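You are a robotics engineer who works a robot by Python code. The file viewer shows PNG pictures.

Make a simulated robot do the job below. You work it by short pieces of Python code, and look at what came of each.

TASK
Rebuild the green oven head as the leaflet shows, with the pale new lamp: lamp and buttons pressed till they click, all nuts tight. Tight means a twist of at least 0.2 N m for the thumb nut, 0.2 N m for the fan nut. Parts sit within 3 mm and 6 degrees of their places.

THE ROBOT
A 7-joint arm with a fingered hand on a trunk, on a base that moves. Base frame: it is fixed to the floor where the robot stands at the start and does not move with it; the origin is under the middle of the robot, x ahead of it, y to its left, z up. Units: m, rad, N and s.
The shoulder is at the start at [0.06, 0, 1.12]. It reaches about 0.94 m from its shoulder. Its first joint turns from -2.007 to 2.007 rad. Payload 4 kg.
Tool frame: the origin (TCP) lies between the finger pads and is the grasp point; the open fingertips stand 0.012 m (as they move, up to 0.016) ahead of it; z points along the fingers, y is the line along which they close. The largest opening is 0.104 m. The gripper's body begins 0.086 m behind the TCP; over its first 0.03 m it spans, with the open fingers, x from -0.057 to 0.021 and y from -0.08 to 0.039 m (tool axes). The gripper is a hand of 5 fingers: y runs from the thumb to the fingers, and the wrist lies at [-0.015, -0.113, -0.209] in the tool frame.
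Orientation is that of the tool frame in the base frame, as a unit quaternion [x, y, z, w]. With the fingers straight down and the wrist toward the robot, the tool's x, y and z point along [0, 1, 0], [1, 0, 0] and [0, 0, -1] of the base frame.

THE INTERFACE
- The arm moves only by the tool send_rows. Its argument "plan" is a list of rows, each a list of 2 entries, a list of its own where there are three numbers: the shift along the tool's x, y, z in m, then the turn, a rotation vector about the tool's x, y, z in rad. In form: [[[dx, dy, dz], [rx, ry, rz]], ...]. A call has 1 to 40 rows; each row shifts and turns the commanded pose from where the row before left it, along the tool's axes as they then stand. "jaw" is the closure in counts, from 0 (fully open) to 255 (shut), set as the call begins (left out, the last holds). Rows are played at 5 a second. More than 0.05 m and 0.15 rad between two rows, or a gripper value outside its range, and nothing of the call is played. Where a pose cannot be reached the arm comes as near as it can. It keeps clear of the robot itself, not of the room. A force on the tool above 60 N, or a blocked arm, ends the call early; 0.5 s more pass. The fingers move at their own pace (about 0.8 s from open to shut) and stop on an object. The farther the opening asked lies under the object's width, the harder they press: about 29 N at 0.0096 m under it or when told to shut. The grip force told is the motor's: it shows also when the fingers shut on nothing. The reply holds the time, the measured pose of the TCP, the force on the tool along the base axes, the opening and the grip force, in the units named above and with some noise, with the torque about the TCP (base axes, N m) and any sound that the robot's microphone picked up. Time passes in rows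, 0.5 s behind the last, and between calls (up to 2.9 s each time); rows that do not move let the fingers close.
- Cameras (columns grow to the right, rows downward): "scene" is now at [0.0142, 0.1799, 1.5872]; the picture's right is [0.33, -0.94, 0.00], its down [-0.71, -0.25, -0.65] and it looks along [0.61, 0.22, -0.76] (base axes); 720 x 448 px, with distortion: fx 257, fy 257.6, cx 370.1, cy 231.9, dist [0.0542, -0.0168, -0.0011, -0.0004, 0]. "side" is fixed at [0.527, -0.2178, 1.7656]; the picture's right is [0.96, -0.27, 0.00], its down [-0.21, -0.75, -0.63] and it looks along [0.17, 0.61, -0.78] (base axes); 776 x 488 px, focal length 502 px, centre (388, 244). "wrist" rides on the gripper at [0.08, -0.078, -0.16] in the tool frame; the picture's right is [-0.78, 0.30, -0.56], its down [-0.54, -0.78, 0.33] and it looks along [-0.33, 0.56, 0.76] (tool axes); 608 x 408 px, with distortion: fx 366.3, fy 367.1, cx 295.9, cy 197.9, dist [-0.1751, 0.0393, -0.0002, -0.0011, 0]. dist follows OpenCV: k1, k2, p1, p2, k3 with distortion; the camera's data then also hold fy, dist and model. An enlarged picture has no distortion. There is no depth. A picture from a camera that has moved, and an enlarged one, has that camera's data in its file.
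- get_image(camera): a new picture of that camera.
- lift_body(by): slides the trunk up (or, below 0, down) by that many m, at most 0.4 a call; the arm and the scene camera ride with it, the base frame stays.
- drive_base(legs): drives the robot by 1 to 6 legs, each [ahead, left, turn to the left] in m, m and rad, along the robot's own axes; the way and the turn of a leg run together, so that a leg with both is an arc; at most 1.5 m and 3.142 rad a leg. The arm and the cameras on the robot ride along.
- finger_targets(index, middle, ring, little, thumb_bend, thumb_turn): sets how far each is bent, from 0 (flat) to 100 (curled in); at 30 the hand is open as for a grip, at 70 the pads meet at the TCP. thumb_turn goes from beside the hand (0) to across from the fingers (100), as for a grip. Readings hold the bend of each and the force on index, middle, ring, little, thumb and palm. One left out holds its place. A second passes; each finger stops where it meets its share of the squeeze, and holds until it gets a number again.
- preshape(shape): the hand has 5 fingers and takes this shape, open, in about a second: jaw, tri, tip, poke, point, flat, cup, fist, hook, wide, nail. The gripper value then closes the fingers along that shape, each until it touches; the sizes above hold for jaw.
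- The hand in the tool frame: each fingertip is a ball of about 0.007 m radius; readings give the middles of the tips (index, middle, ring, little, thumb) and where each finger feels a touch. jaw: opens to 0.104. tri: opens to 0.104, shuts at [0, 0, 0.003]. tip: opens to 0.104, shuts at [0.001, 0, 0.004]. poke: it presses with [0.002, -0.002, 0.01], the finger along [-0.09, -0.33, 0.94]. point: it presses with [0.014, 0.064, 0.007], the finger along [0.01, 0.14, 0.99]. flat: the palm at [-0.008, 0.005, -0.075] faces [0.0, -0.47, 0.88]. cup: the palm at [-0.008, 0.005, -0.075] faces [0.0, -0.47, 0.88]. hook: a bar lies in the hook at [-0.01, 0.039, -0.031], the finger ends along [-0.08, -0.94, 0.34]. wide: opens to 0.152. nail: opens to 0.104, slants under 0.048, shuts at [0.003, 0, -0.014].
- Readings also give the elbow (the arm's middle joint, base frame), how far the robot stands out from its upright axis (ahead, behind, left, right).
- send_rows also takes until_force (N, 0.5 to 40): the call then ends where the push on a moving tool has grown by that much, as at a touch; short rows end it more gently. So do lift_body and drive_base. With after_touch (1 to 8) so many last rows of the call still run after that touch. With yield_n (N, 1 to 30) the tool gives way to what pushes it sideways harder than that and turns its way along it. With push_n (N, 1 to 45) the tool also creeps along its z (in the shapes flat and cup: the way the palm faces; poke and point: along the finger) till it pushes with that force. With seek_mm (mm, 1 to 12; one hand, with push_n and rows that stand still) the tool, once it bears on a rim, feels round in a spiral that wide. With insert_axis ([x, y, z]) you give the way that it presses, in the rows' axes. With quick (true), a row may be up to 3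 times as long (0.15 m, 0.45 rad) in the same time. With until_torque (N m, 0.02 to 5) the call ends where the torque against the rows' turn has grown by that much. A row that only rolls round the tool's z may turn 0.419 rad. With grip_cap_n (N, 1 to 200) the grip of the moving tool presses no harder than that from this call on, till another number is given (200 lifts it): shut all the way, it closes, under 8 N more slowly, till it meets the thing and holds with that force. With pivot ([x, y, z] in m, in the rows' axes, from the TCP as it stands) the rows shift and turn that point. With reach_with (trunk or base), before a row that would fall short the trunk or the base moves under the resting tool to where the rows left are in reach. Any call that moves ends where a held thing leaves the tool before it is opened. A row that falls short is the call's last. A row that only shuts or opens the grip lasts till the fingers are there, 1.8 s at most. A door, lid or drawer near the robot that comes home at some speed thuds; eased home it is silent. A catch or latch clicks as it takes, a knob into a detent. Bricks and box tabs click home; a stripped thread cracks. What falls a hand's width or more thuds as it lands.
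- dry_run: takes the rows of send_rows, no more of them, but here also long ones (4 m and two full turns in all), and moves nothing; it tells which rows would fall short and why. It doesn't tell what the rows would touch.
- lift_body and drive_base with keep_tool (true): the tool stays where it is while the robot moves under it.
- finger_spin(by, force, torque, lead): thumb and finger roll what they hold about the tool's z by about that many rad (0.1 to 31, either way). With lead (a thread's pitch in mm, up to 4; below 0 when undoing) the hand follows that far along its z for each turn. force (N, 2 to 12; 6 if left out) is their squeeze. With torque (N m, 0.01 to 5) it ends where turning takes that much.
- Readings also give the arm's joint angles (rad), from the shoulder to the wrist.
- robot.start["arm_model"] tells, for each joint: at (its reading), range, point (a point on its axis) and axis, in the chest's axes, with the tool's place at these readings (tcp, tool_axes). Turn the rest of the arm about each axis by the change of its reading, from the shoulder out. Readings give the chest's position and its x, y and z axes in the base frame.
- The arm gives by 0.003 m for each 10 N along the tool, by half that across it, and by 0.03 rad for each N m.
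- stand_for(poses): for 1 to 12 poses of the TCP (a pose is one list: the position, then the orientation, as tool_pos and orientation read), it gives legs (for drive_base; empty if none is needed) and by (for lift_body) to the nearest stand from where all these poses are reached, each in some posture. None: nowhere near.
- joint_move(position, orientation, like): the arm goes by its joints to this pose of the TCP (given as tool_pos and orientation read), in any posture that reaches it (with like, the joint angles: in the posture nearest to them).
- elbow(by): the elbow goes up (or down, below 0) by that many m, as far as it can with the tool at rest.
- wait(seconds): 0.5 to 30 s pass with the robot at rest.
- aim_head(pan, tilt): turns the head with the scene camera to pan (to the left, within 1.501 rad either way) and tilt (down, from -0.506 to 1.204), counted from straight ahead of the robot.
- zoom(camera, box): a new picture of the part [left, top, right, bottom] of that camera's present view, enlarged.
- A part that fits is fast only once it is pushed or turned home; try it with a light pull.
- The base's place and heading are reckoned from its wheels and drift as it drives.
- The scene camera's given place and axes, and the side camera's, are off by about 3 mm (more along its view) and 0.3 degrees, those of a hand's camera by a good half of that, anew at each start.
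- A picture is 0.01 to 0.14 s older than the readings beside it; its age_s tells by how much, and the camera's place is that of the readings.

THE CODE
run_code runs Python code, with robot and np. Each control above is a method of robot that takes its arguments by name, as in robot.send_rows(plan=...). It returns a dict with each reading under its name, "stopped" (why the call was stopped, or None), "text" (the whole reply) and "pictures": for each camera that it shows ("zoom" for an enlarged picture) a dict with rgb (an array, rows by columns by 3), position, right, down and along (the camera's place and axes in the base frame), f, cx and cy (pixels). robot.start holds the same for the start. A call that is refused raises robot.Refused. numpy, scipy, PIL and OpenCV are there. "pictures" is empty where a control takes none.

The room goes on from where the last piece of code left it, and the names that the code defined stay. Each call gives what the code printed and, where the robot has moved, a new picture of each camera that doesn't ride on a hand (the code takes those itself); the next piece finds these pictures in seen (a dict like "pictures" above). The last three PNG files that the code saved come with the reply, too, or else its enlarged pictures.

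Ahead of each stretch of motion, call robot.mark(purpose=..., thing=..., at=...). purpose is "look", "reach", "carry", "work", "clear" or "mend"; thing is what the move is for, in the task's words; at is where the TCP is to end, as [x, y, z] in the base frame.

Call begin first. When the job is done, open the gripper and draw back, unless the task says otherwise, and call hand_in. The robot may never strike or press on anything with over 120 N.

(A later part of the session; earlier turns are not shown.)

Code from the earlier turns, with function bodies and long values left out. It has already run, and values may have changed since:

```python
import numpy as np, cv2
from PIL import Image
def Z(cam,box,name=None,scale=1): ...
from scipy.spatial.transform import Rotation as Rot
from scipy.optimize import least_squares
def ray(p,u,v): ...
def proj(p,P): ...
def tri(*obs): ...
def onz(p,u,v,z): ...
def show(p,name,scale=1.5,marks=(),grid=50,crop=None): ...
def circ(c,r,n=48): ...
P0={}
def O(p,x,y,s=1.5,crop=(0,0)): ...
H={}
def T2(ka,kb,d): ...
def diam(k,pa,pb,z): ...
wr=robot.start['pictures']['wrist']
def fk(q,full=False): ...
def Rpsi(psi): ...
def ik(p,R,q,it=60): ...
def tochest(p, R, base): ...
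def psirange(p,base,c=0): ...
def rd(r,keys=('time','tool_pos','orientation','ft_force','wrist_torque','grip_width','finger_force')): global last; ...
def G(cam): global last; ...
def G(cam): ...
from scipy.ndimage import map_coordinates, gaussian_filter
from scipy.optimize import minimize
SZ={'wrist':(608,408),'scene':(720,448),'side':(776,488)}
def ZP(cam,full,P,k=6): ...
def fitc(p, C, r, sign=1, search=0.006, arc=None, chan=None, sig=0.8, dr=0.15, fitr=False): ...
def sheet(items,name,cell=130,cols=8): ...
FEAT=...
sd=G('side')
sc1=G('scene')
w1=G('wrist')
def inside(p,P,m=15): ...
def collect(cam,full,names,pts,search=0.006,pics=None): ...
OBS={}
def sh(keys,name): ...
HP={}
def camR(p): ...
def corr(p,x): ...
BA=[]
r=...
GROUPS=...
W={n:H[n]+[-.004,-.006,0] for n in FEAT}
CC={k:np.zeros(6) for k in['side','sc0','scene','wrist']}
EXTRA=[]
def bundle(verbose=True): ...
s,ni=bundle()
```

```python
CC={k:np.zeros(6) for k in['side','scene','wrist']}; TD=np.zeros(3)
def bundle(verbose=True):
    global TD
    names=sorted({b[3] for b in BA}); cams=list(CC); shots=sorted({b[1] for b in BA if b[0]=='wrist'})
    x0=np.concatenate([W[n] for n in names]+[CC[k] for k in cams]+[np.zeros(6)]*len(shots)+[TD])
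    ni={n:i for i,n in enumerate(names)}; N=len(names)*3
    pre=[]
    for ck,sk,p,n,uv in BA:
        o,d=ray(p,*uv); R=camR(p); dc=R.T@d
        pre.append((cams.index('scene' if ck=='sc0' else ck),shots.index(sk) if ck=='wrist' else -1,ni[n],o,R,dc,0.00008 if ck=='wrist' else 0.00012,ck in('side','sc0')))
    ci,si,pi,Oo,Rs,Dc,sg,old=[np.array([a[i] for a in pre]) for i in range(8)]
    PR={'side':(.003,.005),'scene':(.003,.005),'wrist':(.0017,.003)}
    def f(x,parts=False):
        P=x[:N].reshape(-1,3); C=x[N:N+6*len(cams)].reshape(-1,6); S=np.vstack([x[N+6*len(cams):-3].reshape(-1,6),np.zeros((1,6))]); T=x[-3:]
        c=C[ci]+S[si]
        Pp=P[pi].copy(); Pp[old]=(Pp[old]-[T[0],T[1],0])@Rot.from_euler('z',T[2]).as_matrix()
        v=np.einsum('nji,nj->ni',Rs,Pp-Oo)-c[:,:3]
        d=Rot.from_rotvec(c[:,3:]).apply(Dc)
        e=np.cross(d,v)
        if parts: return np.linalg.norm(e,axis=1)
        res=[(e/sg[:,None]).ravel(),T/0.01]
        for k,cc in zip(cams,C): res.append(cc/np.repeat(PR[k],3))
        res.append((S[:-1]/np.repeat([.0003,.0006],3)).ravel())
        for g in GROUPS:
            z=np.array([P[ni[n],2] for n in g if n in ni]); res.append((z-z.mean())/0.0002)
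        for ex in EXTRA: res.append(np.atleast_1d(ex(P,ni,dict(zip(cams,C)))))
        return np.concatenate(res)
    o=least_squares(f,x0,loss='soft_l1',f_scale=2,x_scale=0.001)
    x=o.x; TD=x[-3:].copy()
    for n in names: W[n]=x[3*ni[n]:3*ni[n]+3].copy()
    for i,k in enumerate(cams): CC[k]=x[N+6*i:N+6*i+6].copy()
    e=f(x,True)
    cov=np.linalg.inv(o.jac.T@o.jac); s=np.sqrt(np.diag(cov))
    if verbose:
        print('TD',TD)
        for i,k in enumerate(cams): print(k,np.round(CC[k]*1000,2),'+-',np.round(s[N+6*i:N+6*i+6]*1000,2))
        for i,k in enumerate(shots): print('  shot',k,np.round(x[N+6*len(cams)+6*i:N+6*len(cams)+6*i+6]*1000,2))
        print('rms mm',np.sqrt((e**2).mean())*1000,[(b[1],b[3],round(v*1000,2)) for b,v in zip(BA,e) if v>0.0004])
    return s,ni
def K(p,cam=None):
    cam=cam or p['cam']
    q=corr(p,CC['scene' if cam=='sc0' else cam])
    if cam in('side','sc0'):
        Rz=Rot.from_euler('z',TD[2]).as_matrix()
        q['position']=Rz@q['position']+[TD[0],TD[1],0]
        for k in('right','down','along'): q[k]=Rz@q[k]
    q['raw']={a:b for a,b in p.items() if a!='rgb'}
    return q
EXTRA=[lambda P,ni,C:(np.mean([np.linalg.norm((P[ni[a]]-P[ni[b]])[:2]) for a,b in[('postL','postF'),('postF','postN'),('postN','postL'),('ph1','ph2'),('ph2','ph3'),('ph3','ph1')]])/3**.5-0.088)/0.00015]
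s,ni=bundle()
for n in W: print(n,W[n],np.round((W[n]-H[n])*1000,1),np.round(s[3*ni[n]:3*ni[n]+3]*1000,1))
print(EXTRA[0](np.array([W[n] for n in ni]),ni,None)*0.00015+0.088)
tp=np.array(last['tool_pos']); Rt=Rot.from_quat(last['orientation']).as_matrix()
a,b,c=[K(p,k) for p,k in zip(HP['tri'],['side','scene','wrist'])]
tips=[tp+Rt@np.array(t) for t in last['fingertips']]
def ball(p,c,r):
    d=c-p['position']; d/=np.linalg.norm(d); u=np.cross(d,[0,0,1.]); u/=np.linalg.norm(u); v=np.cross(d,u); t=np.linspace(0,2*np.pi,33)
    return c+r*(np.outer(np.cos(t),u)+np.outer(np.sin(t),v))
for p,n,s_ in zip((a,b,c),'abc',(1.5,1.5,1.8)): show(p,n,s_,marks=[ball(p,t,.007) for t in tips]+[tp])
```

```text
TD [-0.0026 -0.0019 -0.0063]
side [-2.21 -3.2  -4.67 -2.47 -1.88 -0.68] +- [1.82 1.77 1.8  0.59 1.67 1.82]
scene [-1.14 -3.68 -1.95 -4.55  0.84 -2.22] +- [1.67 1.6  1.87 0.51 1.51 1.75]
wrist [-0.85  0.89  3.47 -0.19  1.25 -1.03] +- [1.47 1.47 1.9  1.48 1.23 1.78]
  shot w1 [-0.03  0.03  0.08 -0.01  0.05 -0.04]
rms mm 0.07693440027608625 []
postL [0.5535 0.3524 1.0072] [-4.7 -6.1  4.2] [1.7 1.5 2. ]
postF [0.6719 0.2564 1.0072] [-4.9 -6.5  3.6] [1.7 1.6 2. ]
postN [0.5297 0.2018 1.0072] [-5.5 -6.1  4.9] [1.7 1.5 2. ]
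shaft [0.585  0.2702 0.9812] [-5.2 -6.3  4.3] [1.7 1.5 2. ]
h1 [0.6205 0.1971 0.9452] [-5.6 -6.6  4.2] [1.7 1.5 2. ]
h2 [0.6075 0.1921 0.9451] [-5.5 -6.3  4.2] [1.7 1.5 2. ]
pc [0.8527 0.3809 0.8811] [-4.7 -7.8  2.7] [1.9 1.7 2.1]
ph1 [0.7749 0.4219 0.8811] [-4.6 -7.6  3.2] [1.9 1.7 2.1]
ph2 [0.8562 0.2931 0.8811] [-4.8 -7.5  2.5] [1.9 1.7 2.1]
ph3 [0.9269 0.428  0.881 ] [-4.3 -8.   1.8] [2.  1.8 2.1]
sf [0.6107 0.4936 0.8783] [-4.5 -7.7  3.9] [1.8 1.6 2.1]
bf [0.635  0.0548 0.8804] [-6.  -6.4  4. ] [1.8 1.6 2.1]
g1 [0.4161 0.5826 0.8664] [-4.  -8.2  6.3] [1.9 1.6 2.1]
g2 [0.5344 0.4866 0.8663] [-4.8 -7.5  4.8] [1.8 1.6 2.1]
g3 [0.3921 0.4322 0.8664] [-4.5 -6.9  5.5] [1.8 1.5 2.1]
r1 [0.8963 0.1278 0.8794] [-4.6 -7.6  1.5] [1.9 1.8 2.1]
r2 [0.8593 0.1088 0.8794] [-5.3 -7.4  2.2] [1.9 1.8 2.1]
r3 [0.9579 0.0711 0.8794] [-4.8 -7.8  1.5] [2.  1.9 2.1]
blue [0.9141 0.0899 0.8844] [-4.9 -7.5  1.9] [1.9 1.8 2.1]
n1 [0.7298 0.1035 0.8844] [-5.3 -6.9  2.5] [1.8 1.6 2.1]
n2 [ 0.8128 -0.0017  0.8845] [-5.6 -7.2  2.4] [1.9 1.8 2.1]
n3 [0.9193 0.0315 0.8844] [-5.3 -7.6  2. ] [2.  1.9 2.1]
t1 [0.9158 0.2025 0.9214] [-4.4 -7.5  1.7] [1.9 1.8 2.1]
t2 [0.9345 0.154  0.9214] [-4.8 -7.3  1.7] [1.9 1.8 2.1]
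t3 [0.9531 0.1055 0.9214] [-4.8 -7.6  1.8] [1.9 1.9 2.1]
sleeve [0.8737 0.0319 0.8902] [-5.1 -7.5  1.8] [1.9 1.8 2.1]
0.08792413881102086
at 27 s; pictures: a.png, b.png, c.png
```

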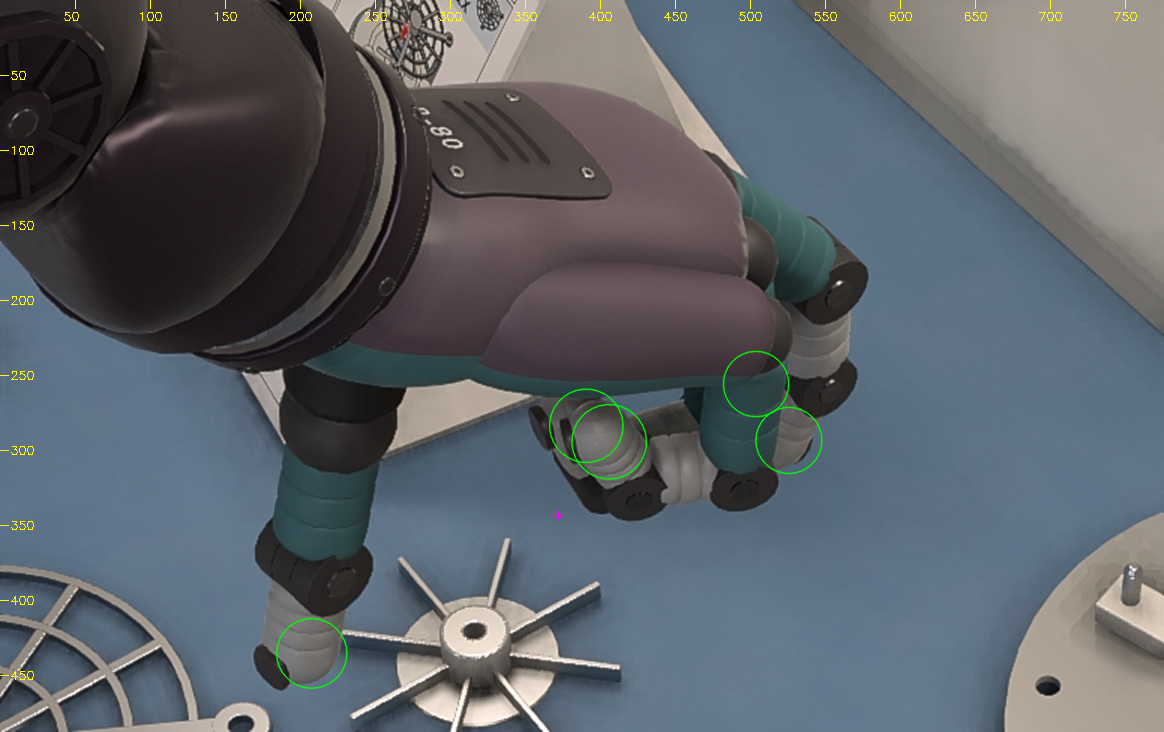

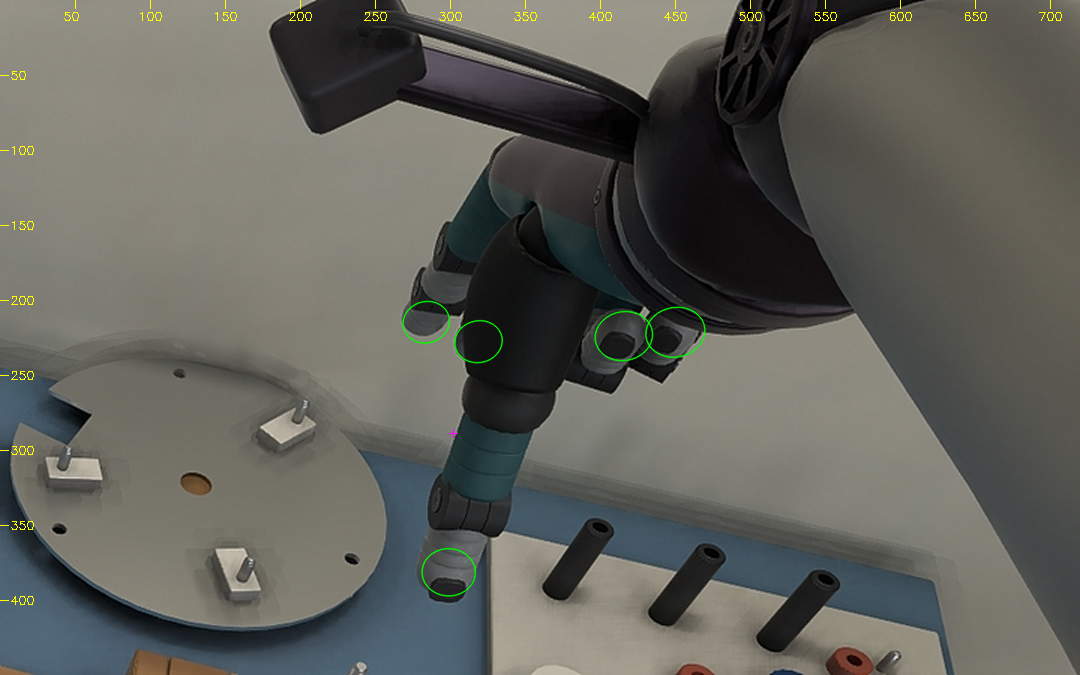

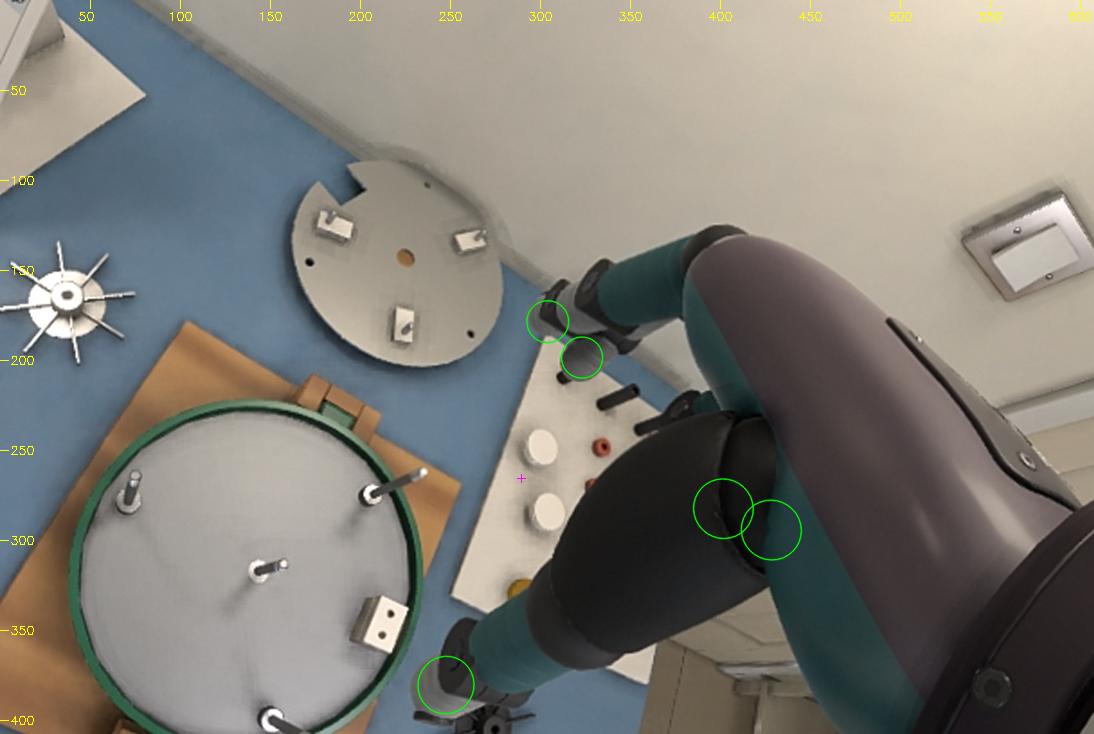

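```python
def ontoolx(p,x,y,X,s=1.5):
    o,d=ray(*O(p,x,y,s)); o=Rt.T@(o-tp); d=Rt.T@d; return o+d*(X-o[0])/d[0]
for n,(x,y,X) in dict(lPIP=(744,489,-.054),lDIP=(637,499,-.050),lMCP=(770,335,-.055),mPIP=(838,292,-.019),mDIP=(829,388,-.018),tIP=(340,581,-.009),rDIP=(600,490,-.028),tMCP=(338,430,0.0)).items(): print(n,ontoolx(a,x,y,X))
for n,(x,y,X) in dict(iPIP=(590,288,.021),iDIP=(552,312,.018),iMCP=(715,255,.018),rPIP=(683,408,-.02),tIP=(452,660,.009)).items(): print(n,ontoolx(c,x,y,X,1.8))
# tool pose from the wrist camera's (more digits)
def mountsample(w,r):
    Rt=Rot.from_quat(r['orientation']).as_matrix(); return Rt.T@(np.array(w['position'])-r['tool_pos']),Rt.T@camR(w)
MS=[mountsample(wr,robot.start),mountsample(HP['tri'][2],last)]
for m in MS: print(m[0],Rot.from_matrix(m[1]).as_rotvec())
def pose():
    return np.array(last['tool_pos'],float),Rot.from_quat(last['orientation']).as_matrix()
def getpsi(R): return np.degrees(np.arctan2(R[1,1]+(-R[0,0]),R[0,1]+R[1,0]))
PSI=[20.]
def curpsi():
    a=getpsi(pose()[1]); a+=360*np.round((PSI[0]-a)/360); PSI[0]=a; return a
def mkrows(ps,Rs,p0,R0_):
    rows=[];p,R=p0,R0_
    for q,S in zip(ps,Rs):
        rows.append([(R.T@(q-p)).round(6).tolist(),Rot.from_matrix(R.T@S).as_rotvec().round(6).tolist()]); p,R=q,S
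    return rows
def plan(wps,v=0.04,w=0.125,rnd=0.03,acc=2.0,start=None,Rend=None):
    p0,Rs=pose() if start is None else start; a0=curpsi() if start is None else getpsi(Rs)
    pts=[np.r_[p0,a0]]
    for x in wps: pts.append(np.r_[x[:3],x[3] if len(x)>3 else pts[-1][3]].astype(float))
    dense=[pts[0]]
    for i in range(1,len(pts)-1):
        A,B,C=pts[i-1:i+2]; la=np.linalg.norm((A-B)[:3])+1e-9; lc=np.linalg.norm((C-B)[:3])+1e-9
        S=B+(A-B)*min(rnd/la,.5); E=B+(C-B)*min(rnd/lc,.5)
        for t in np.linspace(0,1,12): dense.append((1-t)**2*S+2*t*(1-t)*B+t*t*E)
    dense.append(pts[-1]); D=np.array(dense); d=np.diff(D,axis=0)
    L=np.r_[0,np.cumsum(np.maximum(np.linalg.norm(d[:,:3],axis=1)/v,np.radians(np.abs(d[:,3]))/w)+1e-9)]
    n=max(1,int(np.ceil(L[-1])))
    while True:
        k=np.arange(n)+.5; sp=np.minimum(1,np.minimum(k,n-k)/acc+0.05)
        if sp.sum()>=L[-1]: break
        n+=1
    s=np.cumsum(sp)/sp.sum()
    X=np.stack([np.interp(s*L[-1],L,D[:,j]) for j in range(4)],1)
    e0=Rot.from_matrix(Rpsi(a0).T@Rs).as_rotvec(); e1=np.zeros(3) if Rend is None else np.array(Rend)
    Rl=[Rpsi(x[3])@Rot.from_rotvec(e0*(1-t)+e1*t).as_matrix() for x,t in zip(X,np.minimum(1,s*1.5))]
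    return mkrows(X[:,:3],Rl,p0,Rs),X
def brief(r):
    global last
    last=r; p,R=pose(); a=curpsi(); tilt=Rot.from_matrix(Rpsi(a).T@R).as_rotvec()
    print(f"t={r['time']} p={p} psi={a:.1f} tilt={np.round(tilt[:2],3)} F={r['ft_force']} T={r['wrist_torque']} w={r['grip_width']} gf={r['finger_force']} ff={r['finger forces']}")
    known=('time','tool_pos','orientation','ft_force','wrist_torque','grip_width','finger_force','shape','bend','finger forces','fingertips','joint angles','elbow','trunk travel','robot x','stands out','chest','head pan')
    ex=[l for l in r['text'].split('\n') if not l.startswith(known)]
    if ex or r['stopped']: print('   !',r['stopped'],ex)
    return r
def go(wps,v=0.04,w=0.125,rnd=0.03,acc=2.0,Rend=None,dry=False,tail=0,**kw):
    rows,X=plan(wps,v,w,rnd,acc,Rend=Rend)
    rows=rows+[[[0,0,0],[0,0,0]]]*tail
    if dry:
        print(len(rows),robot.dry_run(plan=rows[:40])['text']); return
    while rows:
        r=robot.send_rows(plan=rows[:40],**kw); PSI[0]=X[min(39,len(X)-1),3] if len(rows)>40 else X[-1,3]; rows=rows[40:]
        brief(r)
        if r['stopped']: break
    return r
def jawfor(wd): return int(round(np.clip(255*(1-wd/0.104),0,255)))
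go([[*W['r2'][:2]+[-.05,.03],1.08,5],[*W['r2'][:2],0.96,0]],dry=True)
```

```text
lPIP [-0.054   0.0096 -0.0516]
lDIP [-0.05   -0.0118 -0.0597]
lMCP [-0.055   0.0155 -0.0911]
mPIP [-0.019   0.0578 -0.0464]
mDIP [-0.018   0.0564 -0.0181]
tIP [-0.009  -0.0551 -0.0267]
rDIP [-0.028  -0.0064 -0.0381]
tMCP [ 0.     -0.0465 -0.0568]
iPIP [ 0.021   0.0348 -0.0433]
iDIP [ 0.018   0.0411 -0.0195]
iMCP [ 0.018   0.0225 -0.0854]
rPIP [-0.02    0.0238 -0.0397]
tIP [ 0.009  -0.056  -0.0154]
[ 0.0809 -0.0786 -0.1606] [-0.6755  0.6718  2.5054]
[ 0.0805 -0.0784 -0.1608] [-0.6749  0.6758  2.5071]
12 every row is in reach
fingertips at the last pose, as now bent (base frame): [[0.917, 0.115, 0.959], [0.914, 0.098, 0.958], [0.852, 0.082, 1.016], [0.851, 0.071, 1.022], [0.8, 0.107, 0.959]]
at 27 s; pictures: scene, side
```

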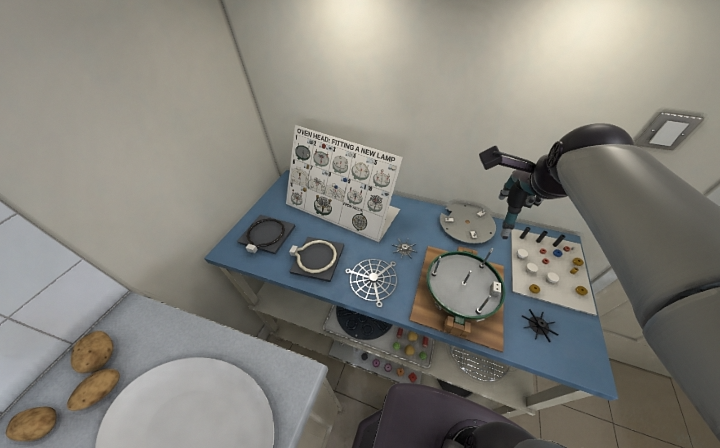

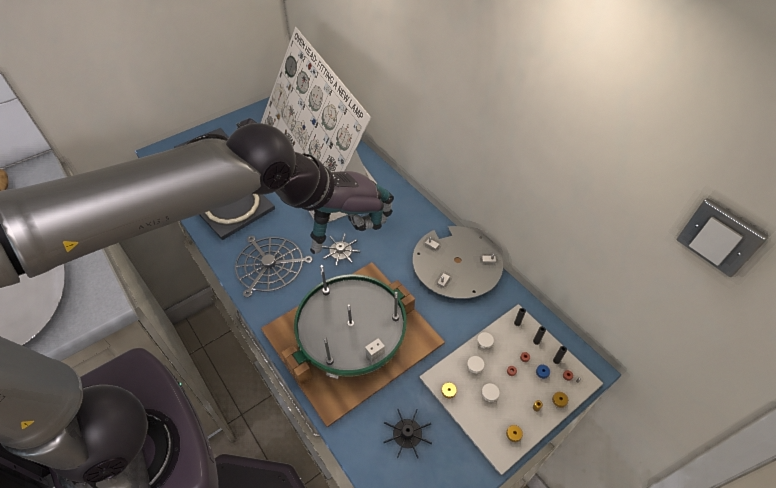

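```python
robot.mark(purpose='reach',thing='red spacer',at=[0.859,0.109,0.878])
r=go([[0.83,0.125,1.03,-14],[*W['r2'][:2],0.925,-20]],rnd=0.08,jaw=jawfor(0.036))
print(r['fingertips'],r['joint angles'],r['chest position'])
w2=G('wrist'); MS.append(mountsample(w2,last))
tp,Rt=pose(); c=K(w2,'wrist')
show(c,'a',1.8,marks=[ball(c,tp+Rt@np.array(t),.007) for t in last['fingertips']]+[circ(W[n],FEAT[n][0]) for n in['r1','r2','r3','blue','t1','t2','t3','n1','n2','n3','sleeve']])
```

```text
t=29.9 p=[0.86   0.1091 0.9257] psi=-20.0 tilt=[-0.001  0.004] F=[0.5, -0.3, -0.5] T=[0.03, 0.02, 0.0] w=0.0373 gf=0.0 ff=[0.1, 0.1, 0.1, 0.0, 0.0, 0.1]
   ! None ["joints allow a turn about the tool's z of: [1.745, -2.269]"]
[[0.0091, 0.0252, 0.0041], [-0.0085, 0.0257, 0.0037], [-0.0255, -0.007, -0.055], [-0.0366, -0.0085, -0.0618], [-0.0003, -0.0258, 0.0028]] [0.091, 0.836, -0.267, 1.442, -0.3, 0.311, 0.754] [0.1686, 0.065, 1.1202]
at 30 s; pictures: scene, side, a.png
```

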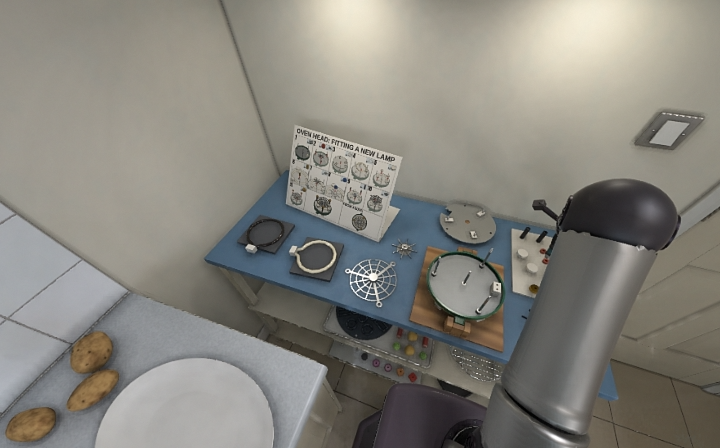

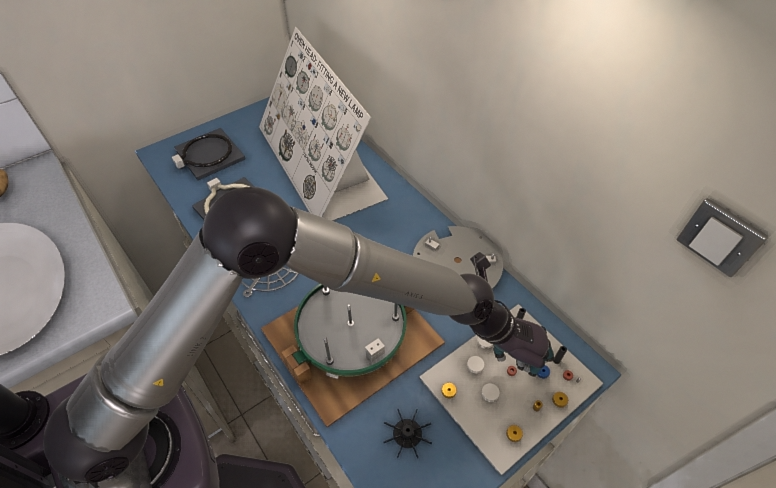

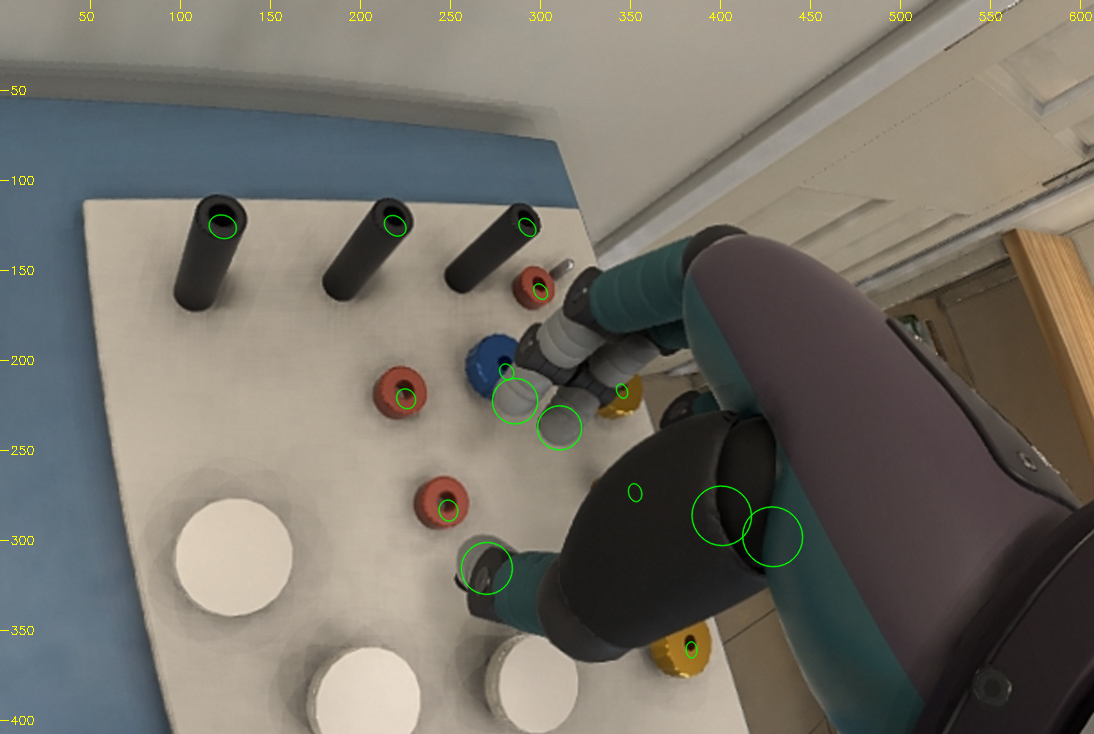

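```python
def observe(cam,names,tag,search=0.004,full=None,pts=None,add=True):
    pts=W if pts is None else pts
    full=G(cam) if full is None else full
    fk_=K(full,cam); pics=[]; items=[]; out={}
    for n in names:
        if not inside(fk_,pts[n],5): print('out',n); continue
        m=max(30,1.3*(FEAT[n][0]+search)*fk_['f']*6/np.linalg.norm(pts[n]-fk_['position']))
        c=[p for p in pics if inside(p,pts[n],min(m,150))]
        if not c:
            k=min(6,SZ[cam][1]/(2.4*(FEAT[n][0]+search)*fk_['f']/np.linalg.norm(pts[n]-fk_['position'])))
            c=[K(ZP(cam,fk_,pts[n],k))]; pics.append(c[0])
        p=c[0]
        cc,s,rr=fitc(p,pts[n],FEAT[n][0],FEAT[n][1],search,fitr=True)
        items.append((p,cc,rr,tag+' '+n)); out[n]=(p,cc,rr,s)
        print(n,np.round((cc-pts[n])*1000,2)[:2],round(rr*1000,2),round(s,1),end=' | ')
        if add: BA.append((cam,tag,p['raw'],n,proj(p,cc)))
    print(); sheet(items,'obs_'+cam,cols=8); return out
def drop(tag,*names):
    BA[:]=[b for b in BA if not(b[1]==tag and (b[3] in names or not names))]
o=observe('wrist',['r1','r2','r3','t1','t2','t3','n2','blue'],'w2',0.005,w2)
```

```text
r1 [2.74 0.63] 3.86 2.5 | r2 [2.5  0.49] 3.89 2.8 | r3 [3.28 0.29] 3.56 4.8 | t1 [3.24 0.74] 3.58 3.5 | t2 [3.2  0.54] 3.57 3.4 | t3 [3.29 0.36] 3.56 3.7 | n2 [2.52 0.12] 3.39 6.0 | blue [3.14 0.35] 3.37 3.3 |
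at 30 s; pictures: obs_wrist.png
```

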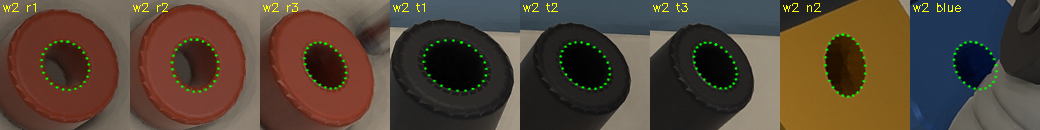

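```python
drop('w2','blue')
s,ni=bundle()
for n in ['postL','postF','postN','shaft','r1','r2','r3','t1','bf']: print(n,W[n],np.round(s[3*ni[n]:3*ni[n]+3]*1000,1))
z=K(Z('wrist',[215,190,355,345]),'wrist')
show(z,'a',1.8,marks=[ball(z,tp+Rt@np.array(t),.007) for t in last['fingertips']]+[circ(W[n],.009) for n in['r1','r2']]+[circ(W[n]-[0,0,.01],.009) for n in['r1','r2']])
```

```text
TD [-0.0015 -0.0012 -0.0063]
side [-1.29 -1.75 -5.78 -2.86 -1.35 -1.97] +- [1.1  1.56 1.48 0.56 1.57 1.65]
scene [ 1.8  -3.02 -1.43 -3.96  0.87 -3.32] +- [1.05 1.45 1.72 0.46 1.39 1.59]
wrist [ 0.85  1.94  5.18  0.63  2.21 -1.89] +- [1.25 1.03 1.68 1.32 1.1  1.65]
  shot w1 [ 0.12 -0.15 -0.02  0.21  0.07  0.06]
  shot w2 [-0.09  0.21  0.11 -0.18  0.01 -0.13]
rms mm 0.07969970483180305 []
postL [0.5555 0.3502 1.0072] [1.2 0.9 1.9]
postF [0.6739 0.2544 1.0072] [1.1 0.9 1.9]
postN [0.5318 0.1997 1.0072] [0.9 0.8 1.9]
shaft [0.587  0.2681 0.9812] [1.  0.8 1.9]
r1 [0.8984 0.1261 0.8796] [1.  1.1 2. ]
r2 [0.8614 0.107  0.8797] [1. 1. 2.]
r3 [0.9602 0.0694 0.8796] [1.  1.1 2. ]
t1 [0.9179 0.2007 0.9216] [1.1 1.1 1.9]
bf [0.6373 0.0529 0.8805] [0.8 0.8 2. ]
at 30 s; pictures: a.png
```

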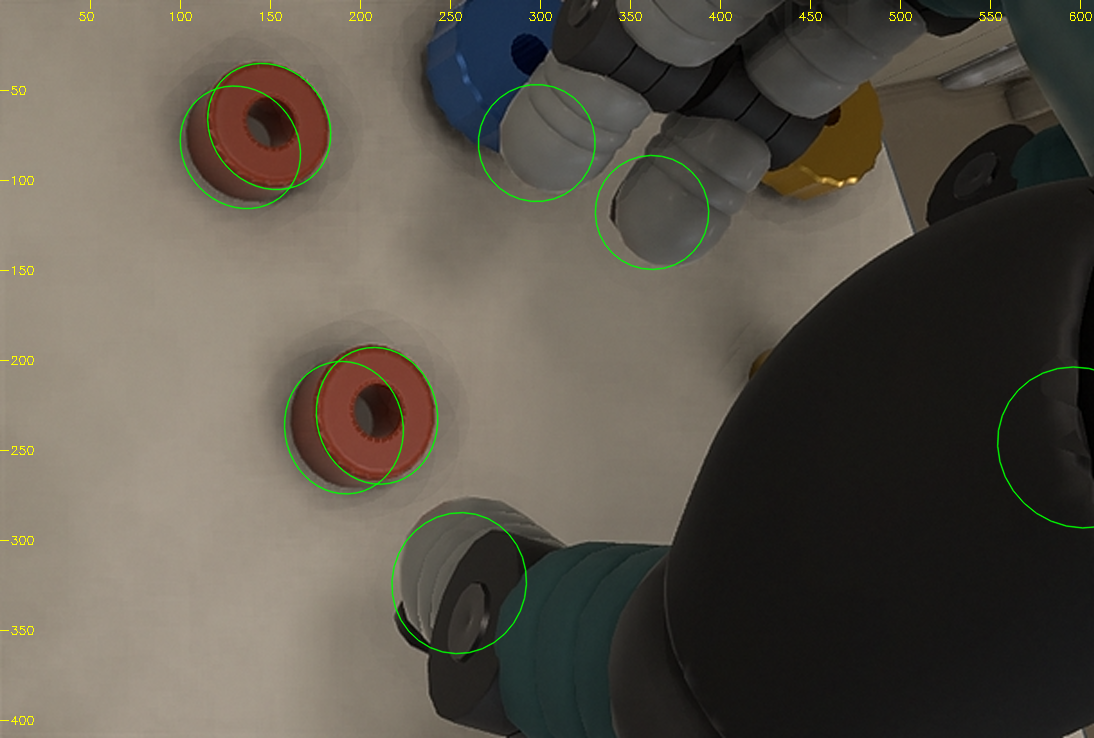

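```python
import inspect
TIPOBS=[(z['raw'],tp+Rt@np.array(last['fingertips'][0]),O(z,549,141,1.8)[1:]),(z['raw'],tp+Rt@np.array(last['fingertips'][1]),O(z,666,213,1.8)[1:])]
def tipres(P,ni,C):
    out=[]
    for p,X,uv in TIPOBS:
        o,d=ray(corr(p,C['wrist']),*uv); out+=list(np.cross(d,X-o)/0.0007)
    return np.array(out)
EXTRA.append(tipres)
PR={'side':np.array([.003,.003,.006,.005,.005,.005]),'scene':np.array([.003,.003,.006,.005,.005,.005]),'wrist':np.array([.0017,.0017,.004,.003,.003,.003])}
def bundle(verbose=True):
    global TD
    names=sorted({b[3] for b in BA}); cams=list(CC); shots=sorted({b[1] for b in BA if b[0]=='wrist'})
    x0=np.concatenate([W[n] for n in names]+[CC[k] for k in cams]+[np.zeros(6)]*len(shots)+[TD])
    ni={n:i for i,n in enumerate(names)}; N=len(names)*3
    pre=[]
    for ck,sk,p,n,uv in BA:
        o,d=ray(p,*uv); R=camR(p); dc=R.T@d
        pre.append((cams.index('scene' if ck=='sc0' else ck),shots.index(sk) if ck=='wrist' else -1,ni[n],o,R,dc,0.00008 if ck=='wrist' else 0.00012,ck in('side','sc0')))
    ci,si,pi,Oo,Rs,Dc,sg,old=[np.array([a[i] for a in pre]) for i in range(8)]
    def f(x,parts=False):
        P=x[:N].reshape(-1,3); C=x[N:N+6*len(cams)].reshape(-1,6); S=np.vstack([x[N+6*len(cams):-3].reshape(-1,6),np.zeros((1,6))]); T=x[-3:]
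        c=C[ci]+S[si]
        Pp=P[pi].copy(); Pp[old]=(Pp[old]-[T[0],T[1],0])@Rot.from_euler('z',T[2]).as_matrix()
        v=np.einsum('nji,nj->ni',Rs,Pp-Oo)-c[:,:3]
        d=Rot.from_rotvec(c[:,3:]).apply(Dc)
        e=np.cross(d,v)
        if parts: return np.linalg.norm(e,axis=1)
        res=[(e/sg[:,None]).ravel(),T/0.01]
        for k,cc in zip(cams,C): res.append(cc/PR[k])
        res.append((S[:-1]/np.repeat([.0003,.0006],3)).ravel())
        for g in GROUPS:
            z=np.array([P[ni[n],2] for n in g if n in ni])
            if len(z): res.append((z-z.mean())/0.0002)
        for ex in EXTRA: res.append(np.atleast_1d(ex(P,ni,dict(zip(cams,C)))))
        return np.concatenate(res)
    o=least_squares(f,x0,loss='soft_l1',f_scale=2,x_scale=0.001)
    x=o.x; TD=x[-3:].copy()
    for n in names: W[n]=x[3*ni[n]:3*ni[n]+3].copy()
    for i,k in enumerate(cams): CC[k]=x[N+6*i:N+6*i+6].copy()
    e=f(x,True)
    cov=np.linalg.inv(o.jac.T@o.jac); s=np.sqrt(np.diag(cov))
    if verbose:
        print('TD',TD)
        for i,k in enumerate(cams): print(k,np.round(CC[k]*1000,2),'+-',np.round(s[N+6*i:N+6*i+6]*1000,2))
        for i,k in enumerate(shots): print('  shot',k,np.round(x[N+6*len(cams)+6*i:N+6*len(cams)+6*i+6]*1000,2))
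        print('rms mm',np.sqrt((e**2).mean())*1000,[(b[1],b[3],round(v*1000,2)) for b,v in zip(BA,e) if v>0.0004])
    return s,ni
s,ni=bundle()
for n in ['postL','postF','postN','shaft','r1','r2','r3','t1','bf']: print(n,W[n],np.round(s[3*ni[n]:3*ni[n]+3]*1000,1))
def down(d,step=0.001,f=2,dxy=(0,0),**kw):
    p,R=pose(); n=max(1,int(np.ceil(abs(d)/step))); v=R.T@np.array([dxy[0]/n,dxy[1]/n,-d/n])
    if f: kw['until_force']=f
    return brief(robot.send_rows(plan=[[v.round(6).tolist(),[0,0,0]]]*n,**kw))
def still(n=1,**kw): return brief(robot.send_rows(plan=[[[0,0,0],[0,0,0]]]*n,**kw))
r=go([[*W['r2'][:2],W['r2'][2]+0.009,-20]],v=0.02)
r=down(0.012,0.001,1.5)
print(r['fingertips'])
```

```text
TD [-0.0018 -0.001  -0.0063]
side [-0.74 -0.35 -4.06 -2.95 -0.82 -1.37] +- [1.06 1.47 1.04 0.56 1.55 1.64]
scene [ 1.49 -1.91  0.85 -3.96  1.43 -2.75] +- [0.89 0.82 1.79 0.44 1.38 1.58]
wrist [-0.63  2.14  7.6   0.25  2.45 -1.32] +- [0.5  0.5  1.71 1.32 1.09 1.64]
  shot w1 [ 0.22 -0.12 -0.07  0.17  0.19  0.06]
  shot w2 [-0.16  0.22  0.1  -0.18 -0.04 -0.12]
rms mm 0.07993144565416054 []
postL [0.5562 0.3506 1.0043] [1.1 0.6 1.5]
postF [0.6746 0.2546 1.0044] [1.  0.6 1.5]
postN [0.5324 0.2    1.0044] [0.9 0.6 1.5]
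shaft [0.5877 0.2684 0.9783] [1.  0.6 1.5]
r1 [0.8992 0.126  0.8767] [0.8 0.9 1.5]
r2 [0.8622 0.1069 0.8767] [0.8 0.9 1.5]
r3 [0.961  0.0692 0.8767] [0.8 1.  1.5]
t1 [0.9188 0.2006 0.9187] [0.9 1.  1.5]
bf [0.6378 0.0529 0.8776] [0.7 0.6 1.5]
t=31.8 p=[0.8627 0.1043 0.8858] psi=-20.0 tilt=[-0.001  0.002] F=[0.3, -0.8, 0.1] T=[0.0, 0.01, 0.0] w=0.0373 gf=0.0 ff=[0.1, 0.0, 0.0, 0.1, 0.1, 0.0]
   ! None ["joints allow a turn about the tool's z of: [1.745, -2.269]"]
t=34.0 p=[0.8627 0.1046 0.8799] psi=-20.0 tilt=[-0.001  0.002] F=[-1.2, 0.6, 0.3] T=[0.0, -0.02, 0.02] w=0.0374 gf=0.1 ff=[0.1, 0.0, 0.0, 0.0, 0.2, 0.0]
   ! stopped in row 8: the force on the tool changed by as much as was asked; the commanded pose now lies on the row's line, as far along as the tool got ["joints allow a turn about the tool's z of: [1.745, -2.269]", "stopped in row 8: the force on the tool changed by as much as was asked; the commanded pose now lies on the row's line, as far along as the tool got"]
[[0.0091, 0.0252, 0.0041], [-0.0085, 0.0257, 0.0037], [-0.0255, -0.007, -0.055], [-0.0366, -0.0085, -0.0618], [-0.0003, -0.0258, 0.0028]]
at 34 s; pictures: scene, side
```

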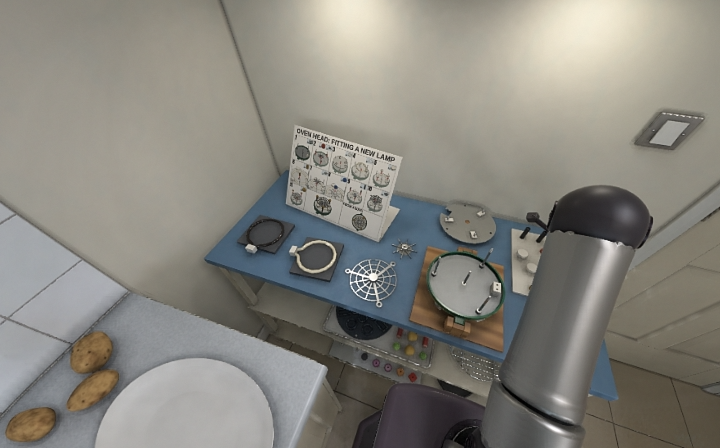

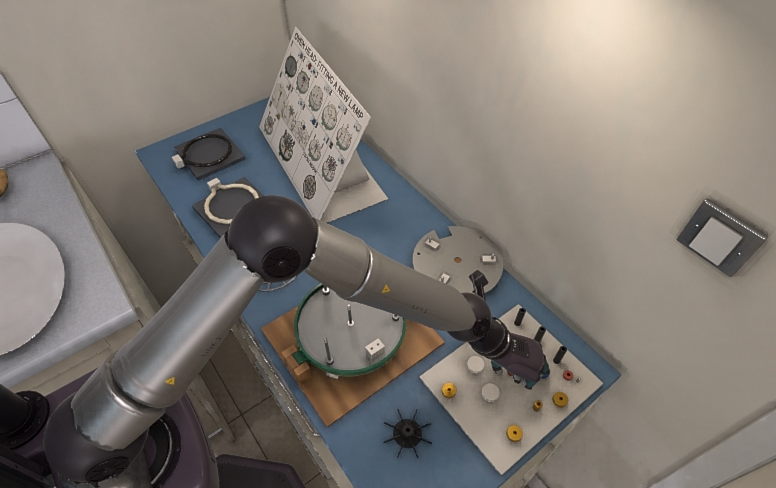

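```python
print(last['joint angles'],last['chest position'],last['chest axes'])
w=G('wrist'); MS.append(mountsample(w,last))
for m in MS: print(m[0],Rot.from_matrix(m[1]).as_rotvec())
tp,Rt=pose()
z=K(Z('wrist',[215,190,355,345]),'wrist')
show(z,'a',1.8,marks=[ball(z,tp+Rt@np.array(t),.007) for t in last['fingertips']]+[circ(W[n],.009) for n in['r1','r2']]+[circ(W[n]-[0,0,.008],.009) for n in['r1','r2']])
o=observe('wrist',['r1','r2','t1','t2','t3'],'w3',0.003,w)
z2=K(ZP('side',K(sd,'side'),tp),'side'); show(z2,'b',1.3,marks=[ball(z2,tp+Rt@np.array(t),.007) for t in last['fingertips']])
```

```text
[0.082, 0.932, -0.293, 1.433, -0.291, 0.229, 0.782] [0.1687, 0.065, 1.1202] [[0.9368, 0.3498, -0.002], [-0.3498, 0.9368, -0.0002], [0.0018, 0.0009, 1.0]]
[ 0.0809 -0.0786 -0.1606] [-0.6755  0.6718  2.5054]
[ 0.0805 -0.0784 -0.1608] [-0.6749  0.6758  2.5071]
[ 0.0814 -0.0768 -0.1617] [-0.6758  0.6718  2.506 ]
[ 0.0799 -0.0784 -0.1608] [-0.6727  0.6694  2.5059]
r1 [-0.88 -0.43] 3.53 2.9 | r2 [-0.64 -0.31] 3.56 2.6 | t1 [-1.45 -0.65] 3.53 3.8 | t2 [-1.59 -0.26] 3.53 4.3 | t3 [-1.69  0.14] 3.52 4.0 |
at 34 s; pictures: a.png, obs_wrist.png, b.png
```

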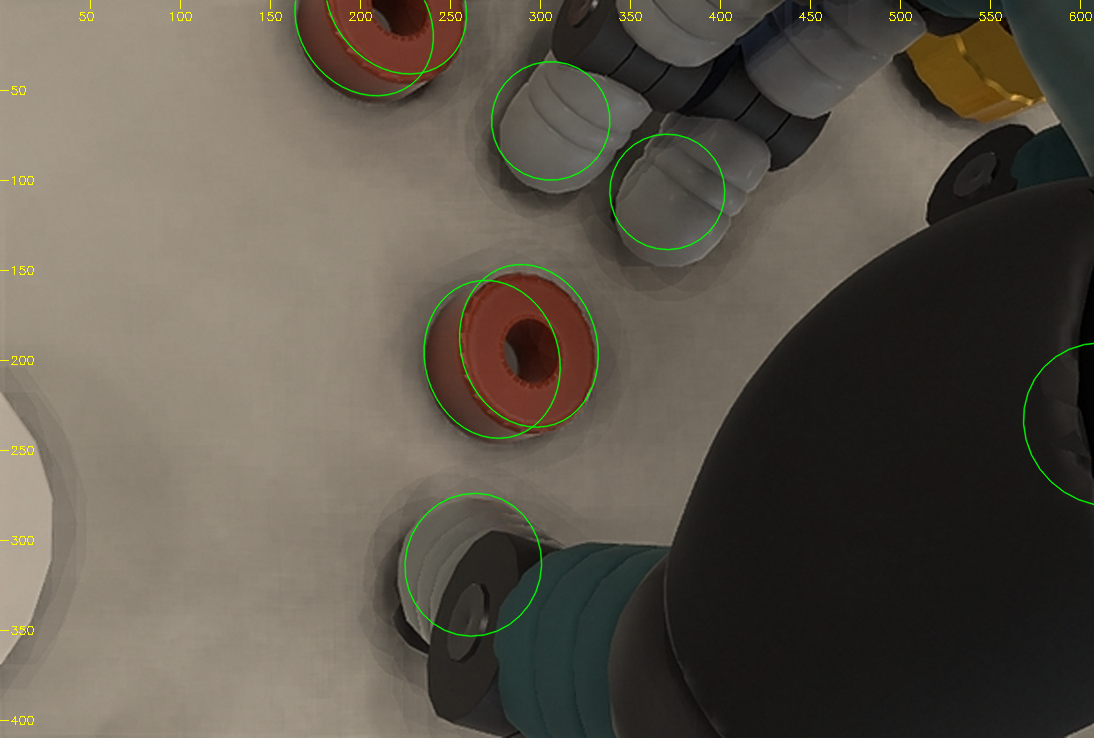

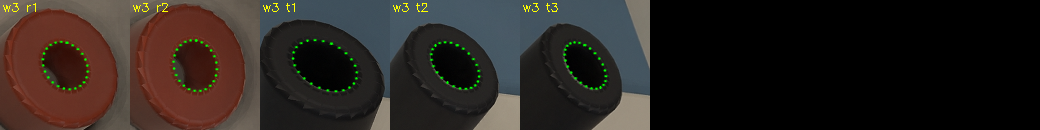

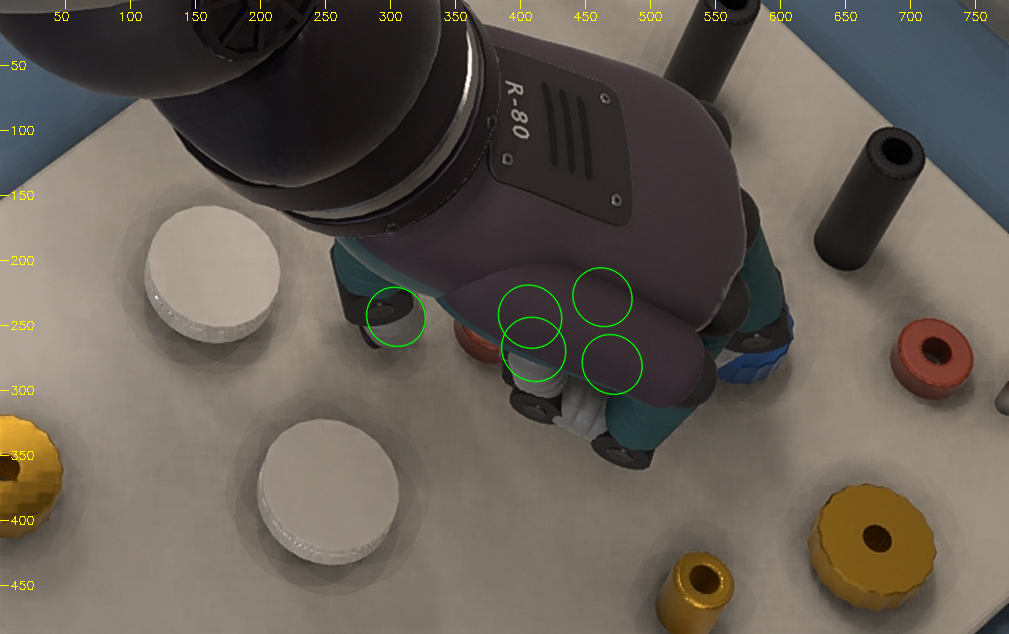

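```python
MT=np.mean([MS[i][0] for i in(0,1,3)],0); MR=Rot.from_matrix([MS[i][1] for i in(0,1,3)]).mean().as_matrix(); print(MT)
def toolof(p):
    p=p.get('raw',p); R=camR(p)@MR.T; return np.array(p['position'])-R@MT,R
def pose():
    return toolof(G('wrist'))
tipsA=[[0.0091, 0.0252, 0.0041], [-0.0085, 0.0257, 0.0037]]
t_,R_=toolof(TIPOBS[0][0]); TIPOBS[:]=[(p,t_+R_@np.array(tt),uv) for (p,X,uv),tt in zip(TIPOBS,tipsA)]
s,ni=bundle()
for n in ['postL','postF','postN','shaft','r1','r2','r3','t1','bf']: print(n,W[n],np.round(s[3*ni[n]:3*ni[n]+3]*1000,1))
tp,Rt=pose(); print(tp,Rt.T@(W['r2']-tp))
def curpsi(R=None):
    R=Rot.from_quat(last['orientation']).as_matrix() if R is None else R
    a=getpsi(R); a+=360*np.round((PSI[0]-a)/360); PSI[0]=a; return a
def plan(wps,v=0.04,w=0.125,rnd=0.03,acc=2.0,start=None,Rend=None):
    p0,Rs=pose() if start is None else start; a0=curpsi(Rs) if start is None else getpsi(Rs)
    pts=[np.r_[p0,a0]]
    for x in wps: pts.append(np.r_[x[:3],x[3] if len(x)>3 else pts[-1][3]].astype(float))
    dense=[pts[0]]
    for i in range(1,len(pts)-1):
        A,B,C=pts[i-1:i+2]; la=np.linalg.norm((A-B)[:3])+1e-9; lc=np.linalg.norm((C-B)[:3])+1e-9
        S=B+(A-B)*min(rnd/la,.5); E=B+(C-B)*min(rnd/lc,.5)
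        for t in np.linspace(0,1,12): dense.append((1-t)**2*S+2*t*(1-t)*B+t*t*E)
    dense.append(pts[-1]); D=np.array(dense); d=np.diff(D,axis=0)
    L=np.r_[0,np.cumsum(np.maximum(np.linalg.norm(d[:,:3],axis=1)/v,np.radians(np.abs(d[:,3]))/w)+1e-9)]
    n=max(1,int(np.ceil(L[-1])))
    while True:
        k=np.arange(n)+.5; sp=np.minimum(1,np.minimum(k,n-k)/acc+0.05)
        if sp.sum()>=L[-1]: break
        n+=1
    s=np.cumsum(sp)/sp.sum()
    X=np.stack([np.interp(s*L[-1],L,D[:,j]) for j in range(4)],1)
    e0=Rot.from_matrix(Rpsi(a0).T@Rs).as_rotvec(); e1=np.zeros(3) if Rend is None else np.array(Rend)
    Rl=[Rpsi(x[3])@Rot.from_rotvec(e0*(1-t)+e1*t).as_matrix() for x,t in zip(X,np.minimum(1,s*1.5))]
    return mkrows(X[:,:3],Rl,p0,Rs),X
def brief(r):
    global last
    last=r; p=np.array(r['tool_pos']); R=Rot.from_quat(r['orientation']).as_matrix(); a=curpsi(); tilt=Rot.from_matrix(Rpsi(a).T@R).as_rotvec()
    print(f"t={r['time']} p={p} psi={a:.1f} tilt={np.round(tilt[:2],3)} F={r['ft_force']} T={r['wrist_torque']} w={r['grip_width']} gf={r['finger_force']} ff={r['finger forces']}")
    known=('time','tool_pos','orientation','ft_force','wrist_torque','grip_width','finger_force','shape','bend','finger forces','fingertips','joint angles','elbow','trunk travel','robot x','stands out','chest','head pan','joints allow')
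    ex=[l for l in r['text'].split('\n') if not l.startswith(known)]
    if ex or r['stopped']: print('   !',ex if ex else r['stopped'])
    return r
z=K(z['raw']|{'rgb':z['rgb']},'wrist')
show(z,'a',1.8,marks=[ball(z,tp+Rt@np.array(t),.007) for t in last['fingertips']]+[circ(W[n],.0086) for n in['r1','r2']]+[circ(W[n]-[0,0,.008],.0086) for n in['r1','r2']])
```

```text
[ 0.0804 -0.0784 -0.1607]
TD [-0.0026 -0.0011 -0.0063]
side [-0.34 -2.27 -5.91 -2.89 -0.26 -0.56] +- [1.05 1.48 1.03 0.56 1.53 1.62]
scene [ 0.07 -3.82 -0.71 -4.    2.08 -1.98] +- [0.88 0.83 1.78 0.44 1.36 1.56]
wrist [-0.22  0.41  5.99 -0.25  2.5  -0.36] +- [0.5  0.51 1.69 1.3  1.06 1.61]
  shot w1 [ 0.36 -0.    0.02  0.06  0.38 -0.11]
  shot w2 [-0.16  0.76  0.44 -0.32  0.03 -0.37]
  shot w3 [-0.1  -0.29 -0.47  0.08 -0.26  0.48]
rms mm 0.07936021957280376 []
postL [0.5565 0.3517 1.0057] [1.1 0.6 1.5]
postF [0.675  0.2555 1.0057] [1.  0.6 1.4]
postN [0.5325 0.2008 1.0057] [0.9 0.6 1.5]
shaft [0.588  0.2694 0.9797] [1.  0.6 1.5]
r1 [0.8998 0.1263 0.8779] [0.8 0.9 1.5]
r2 [0.8627 0.1073 0.8779] [0.8 0.9 1.4]
r3 [0.9617 0.0694 0.8779] [0.8 1.  1.5]
t1 [0.9195 0.2011 0.9199] [0.9 1.  1.5]
bf [0.638  0.0535 0.8787] [0.7 0.6 1.5]
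[0.8623 0.1043 0.8797] [ 0.003  -0.0006  0.0018]
at 34 s; pictures: a.png
```

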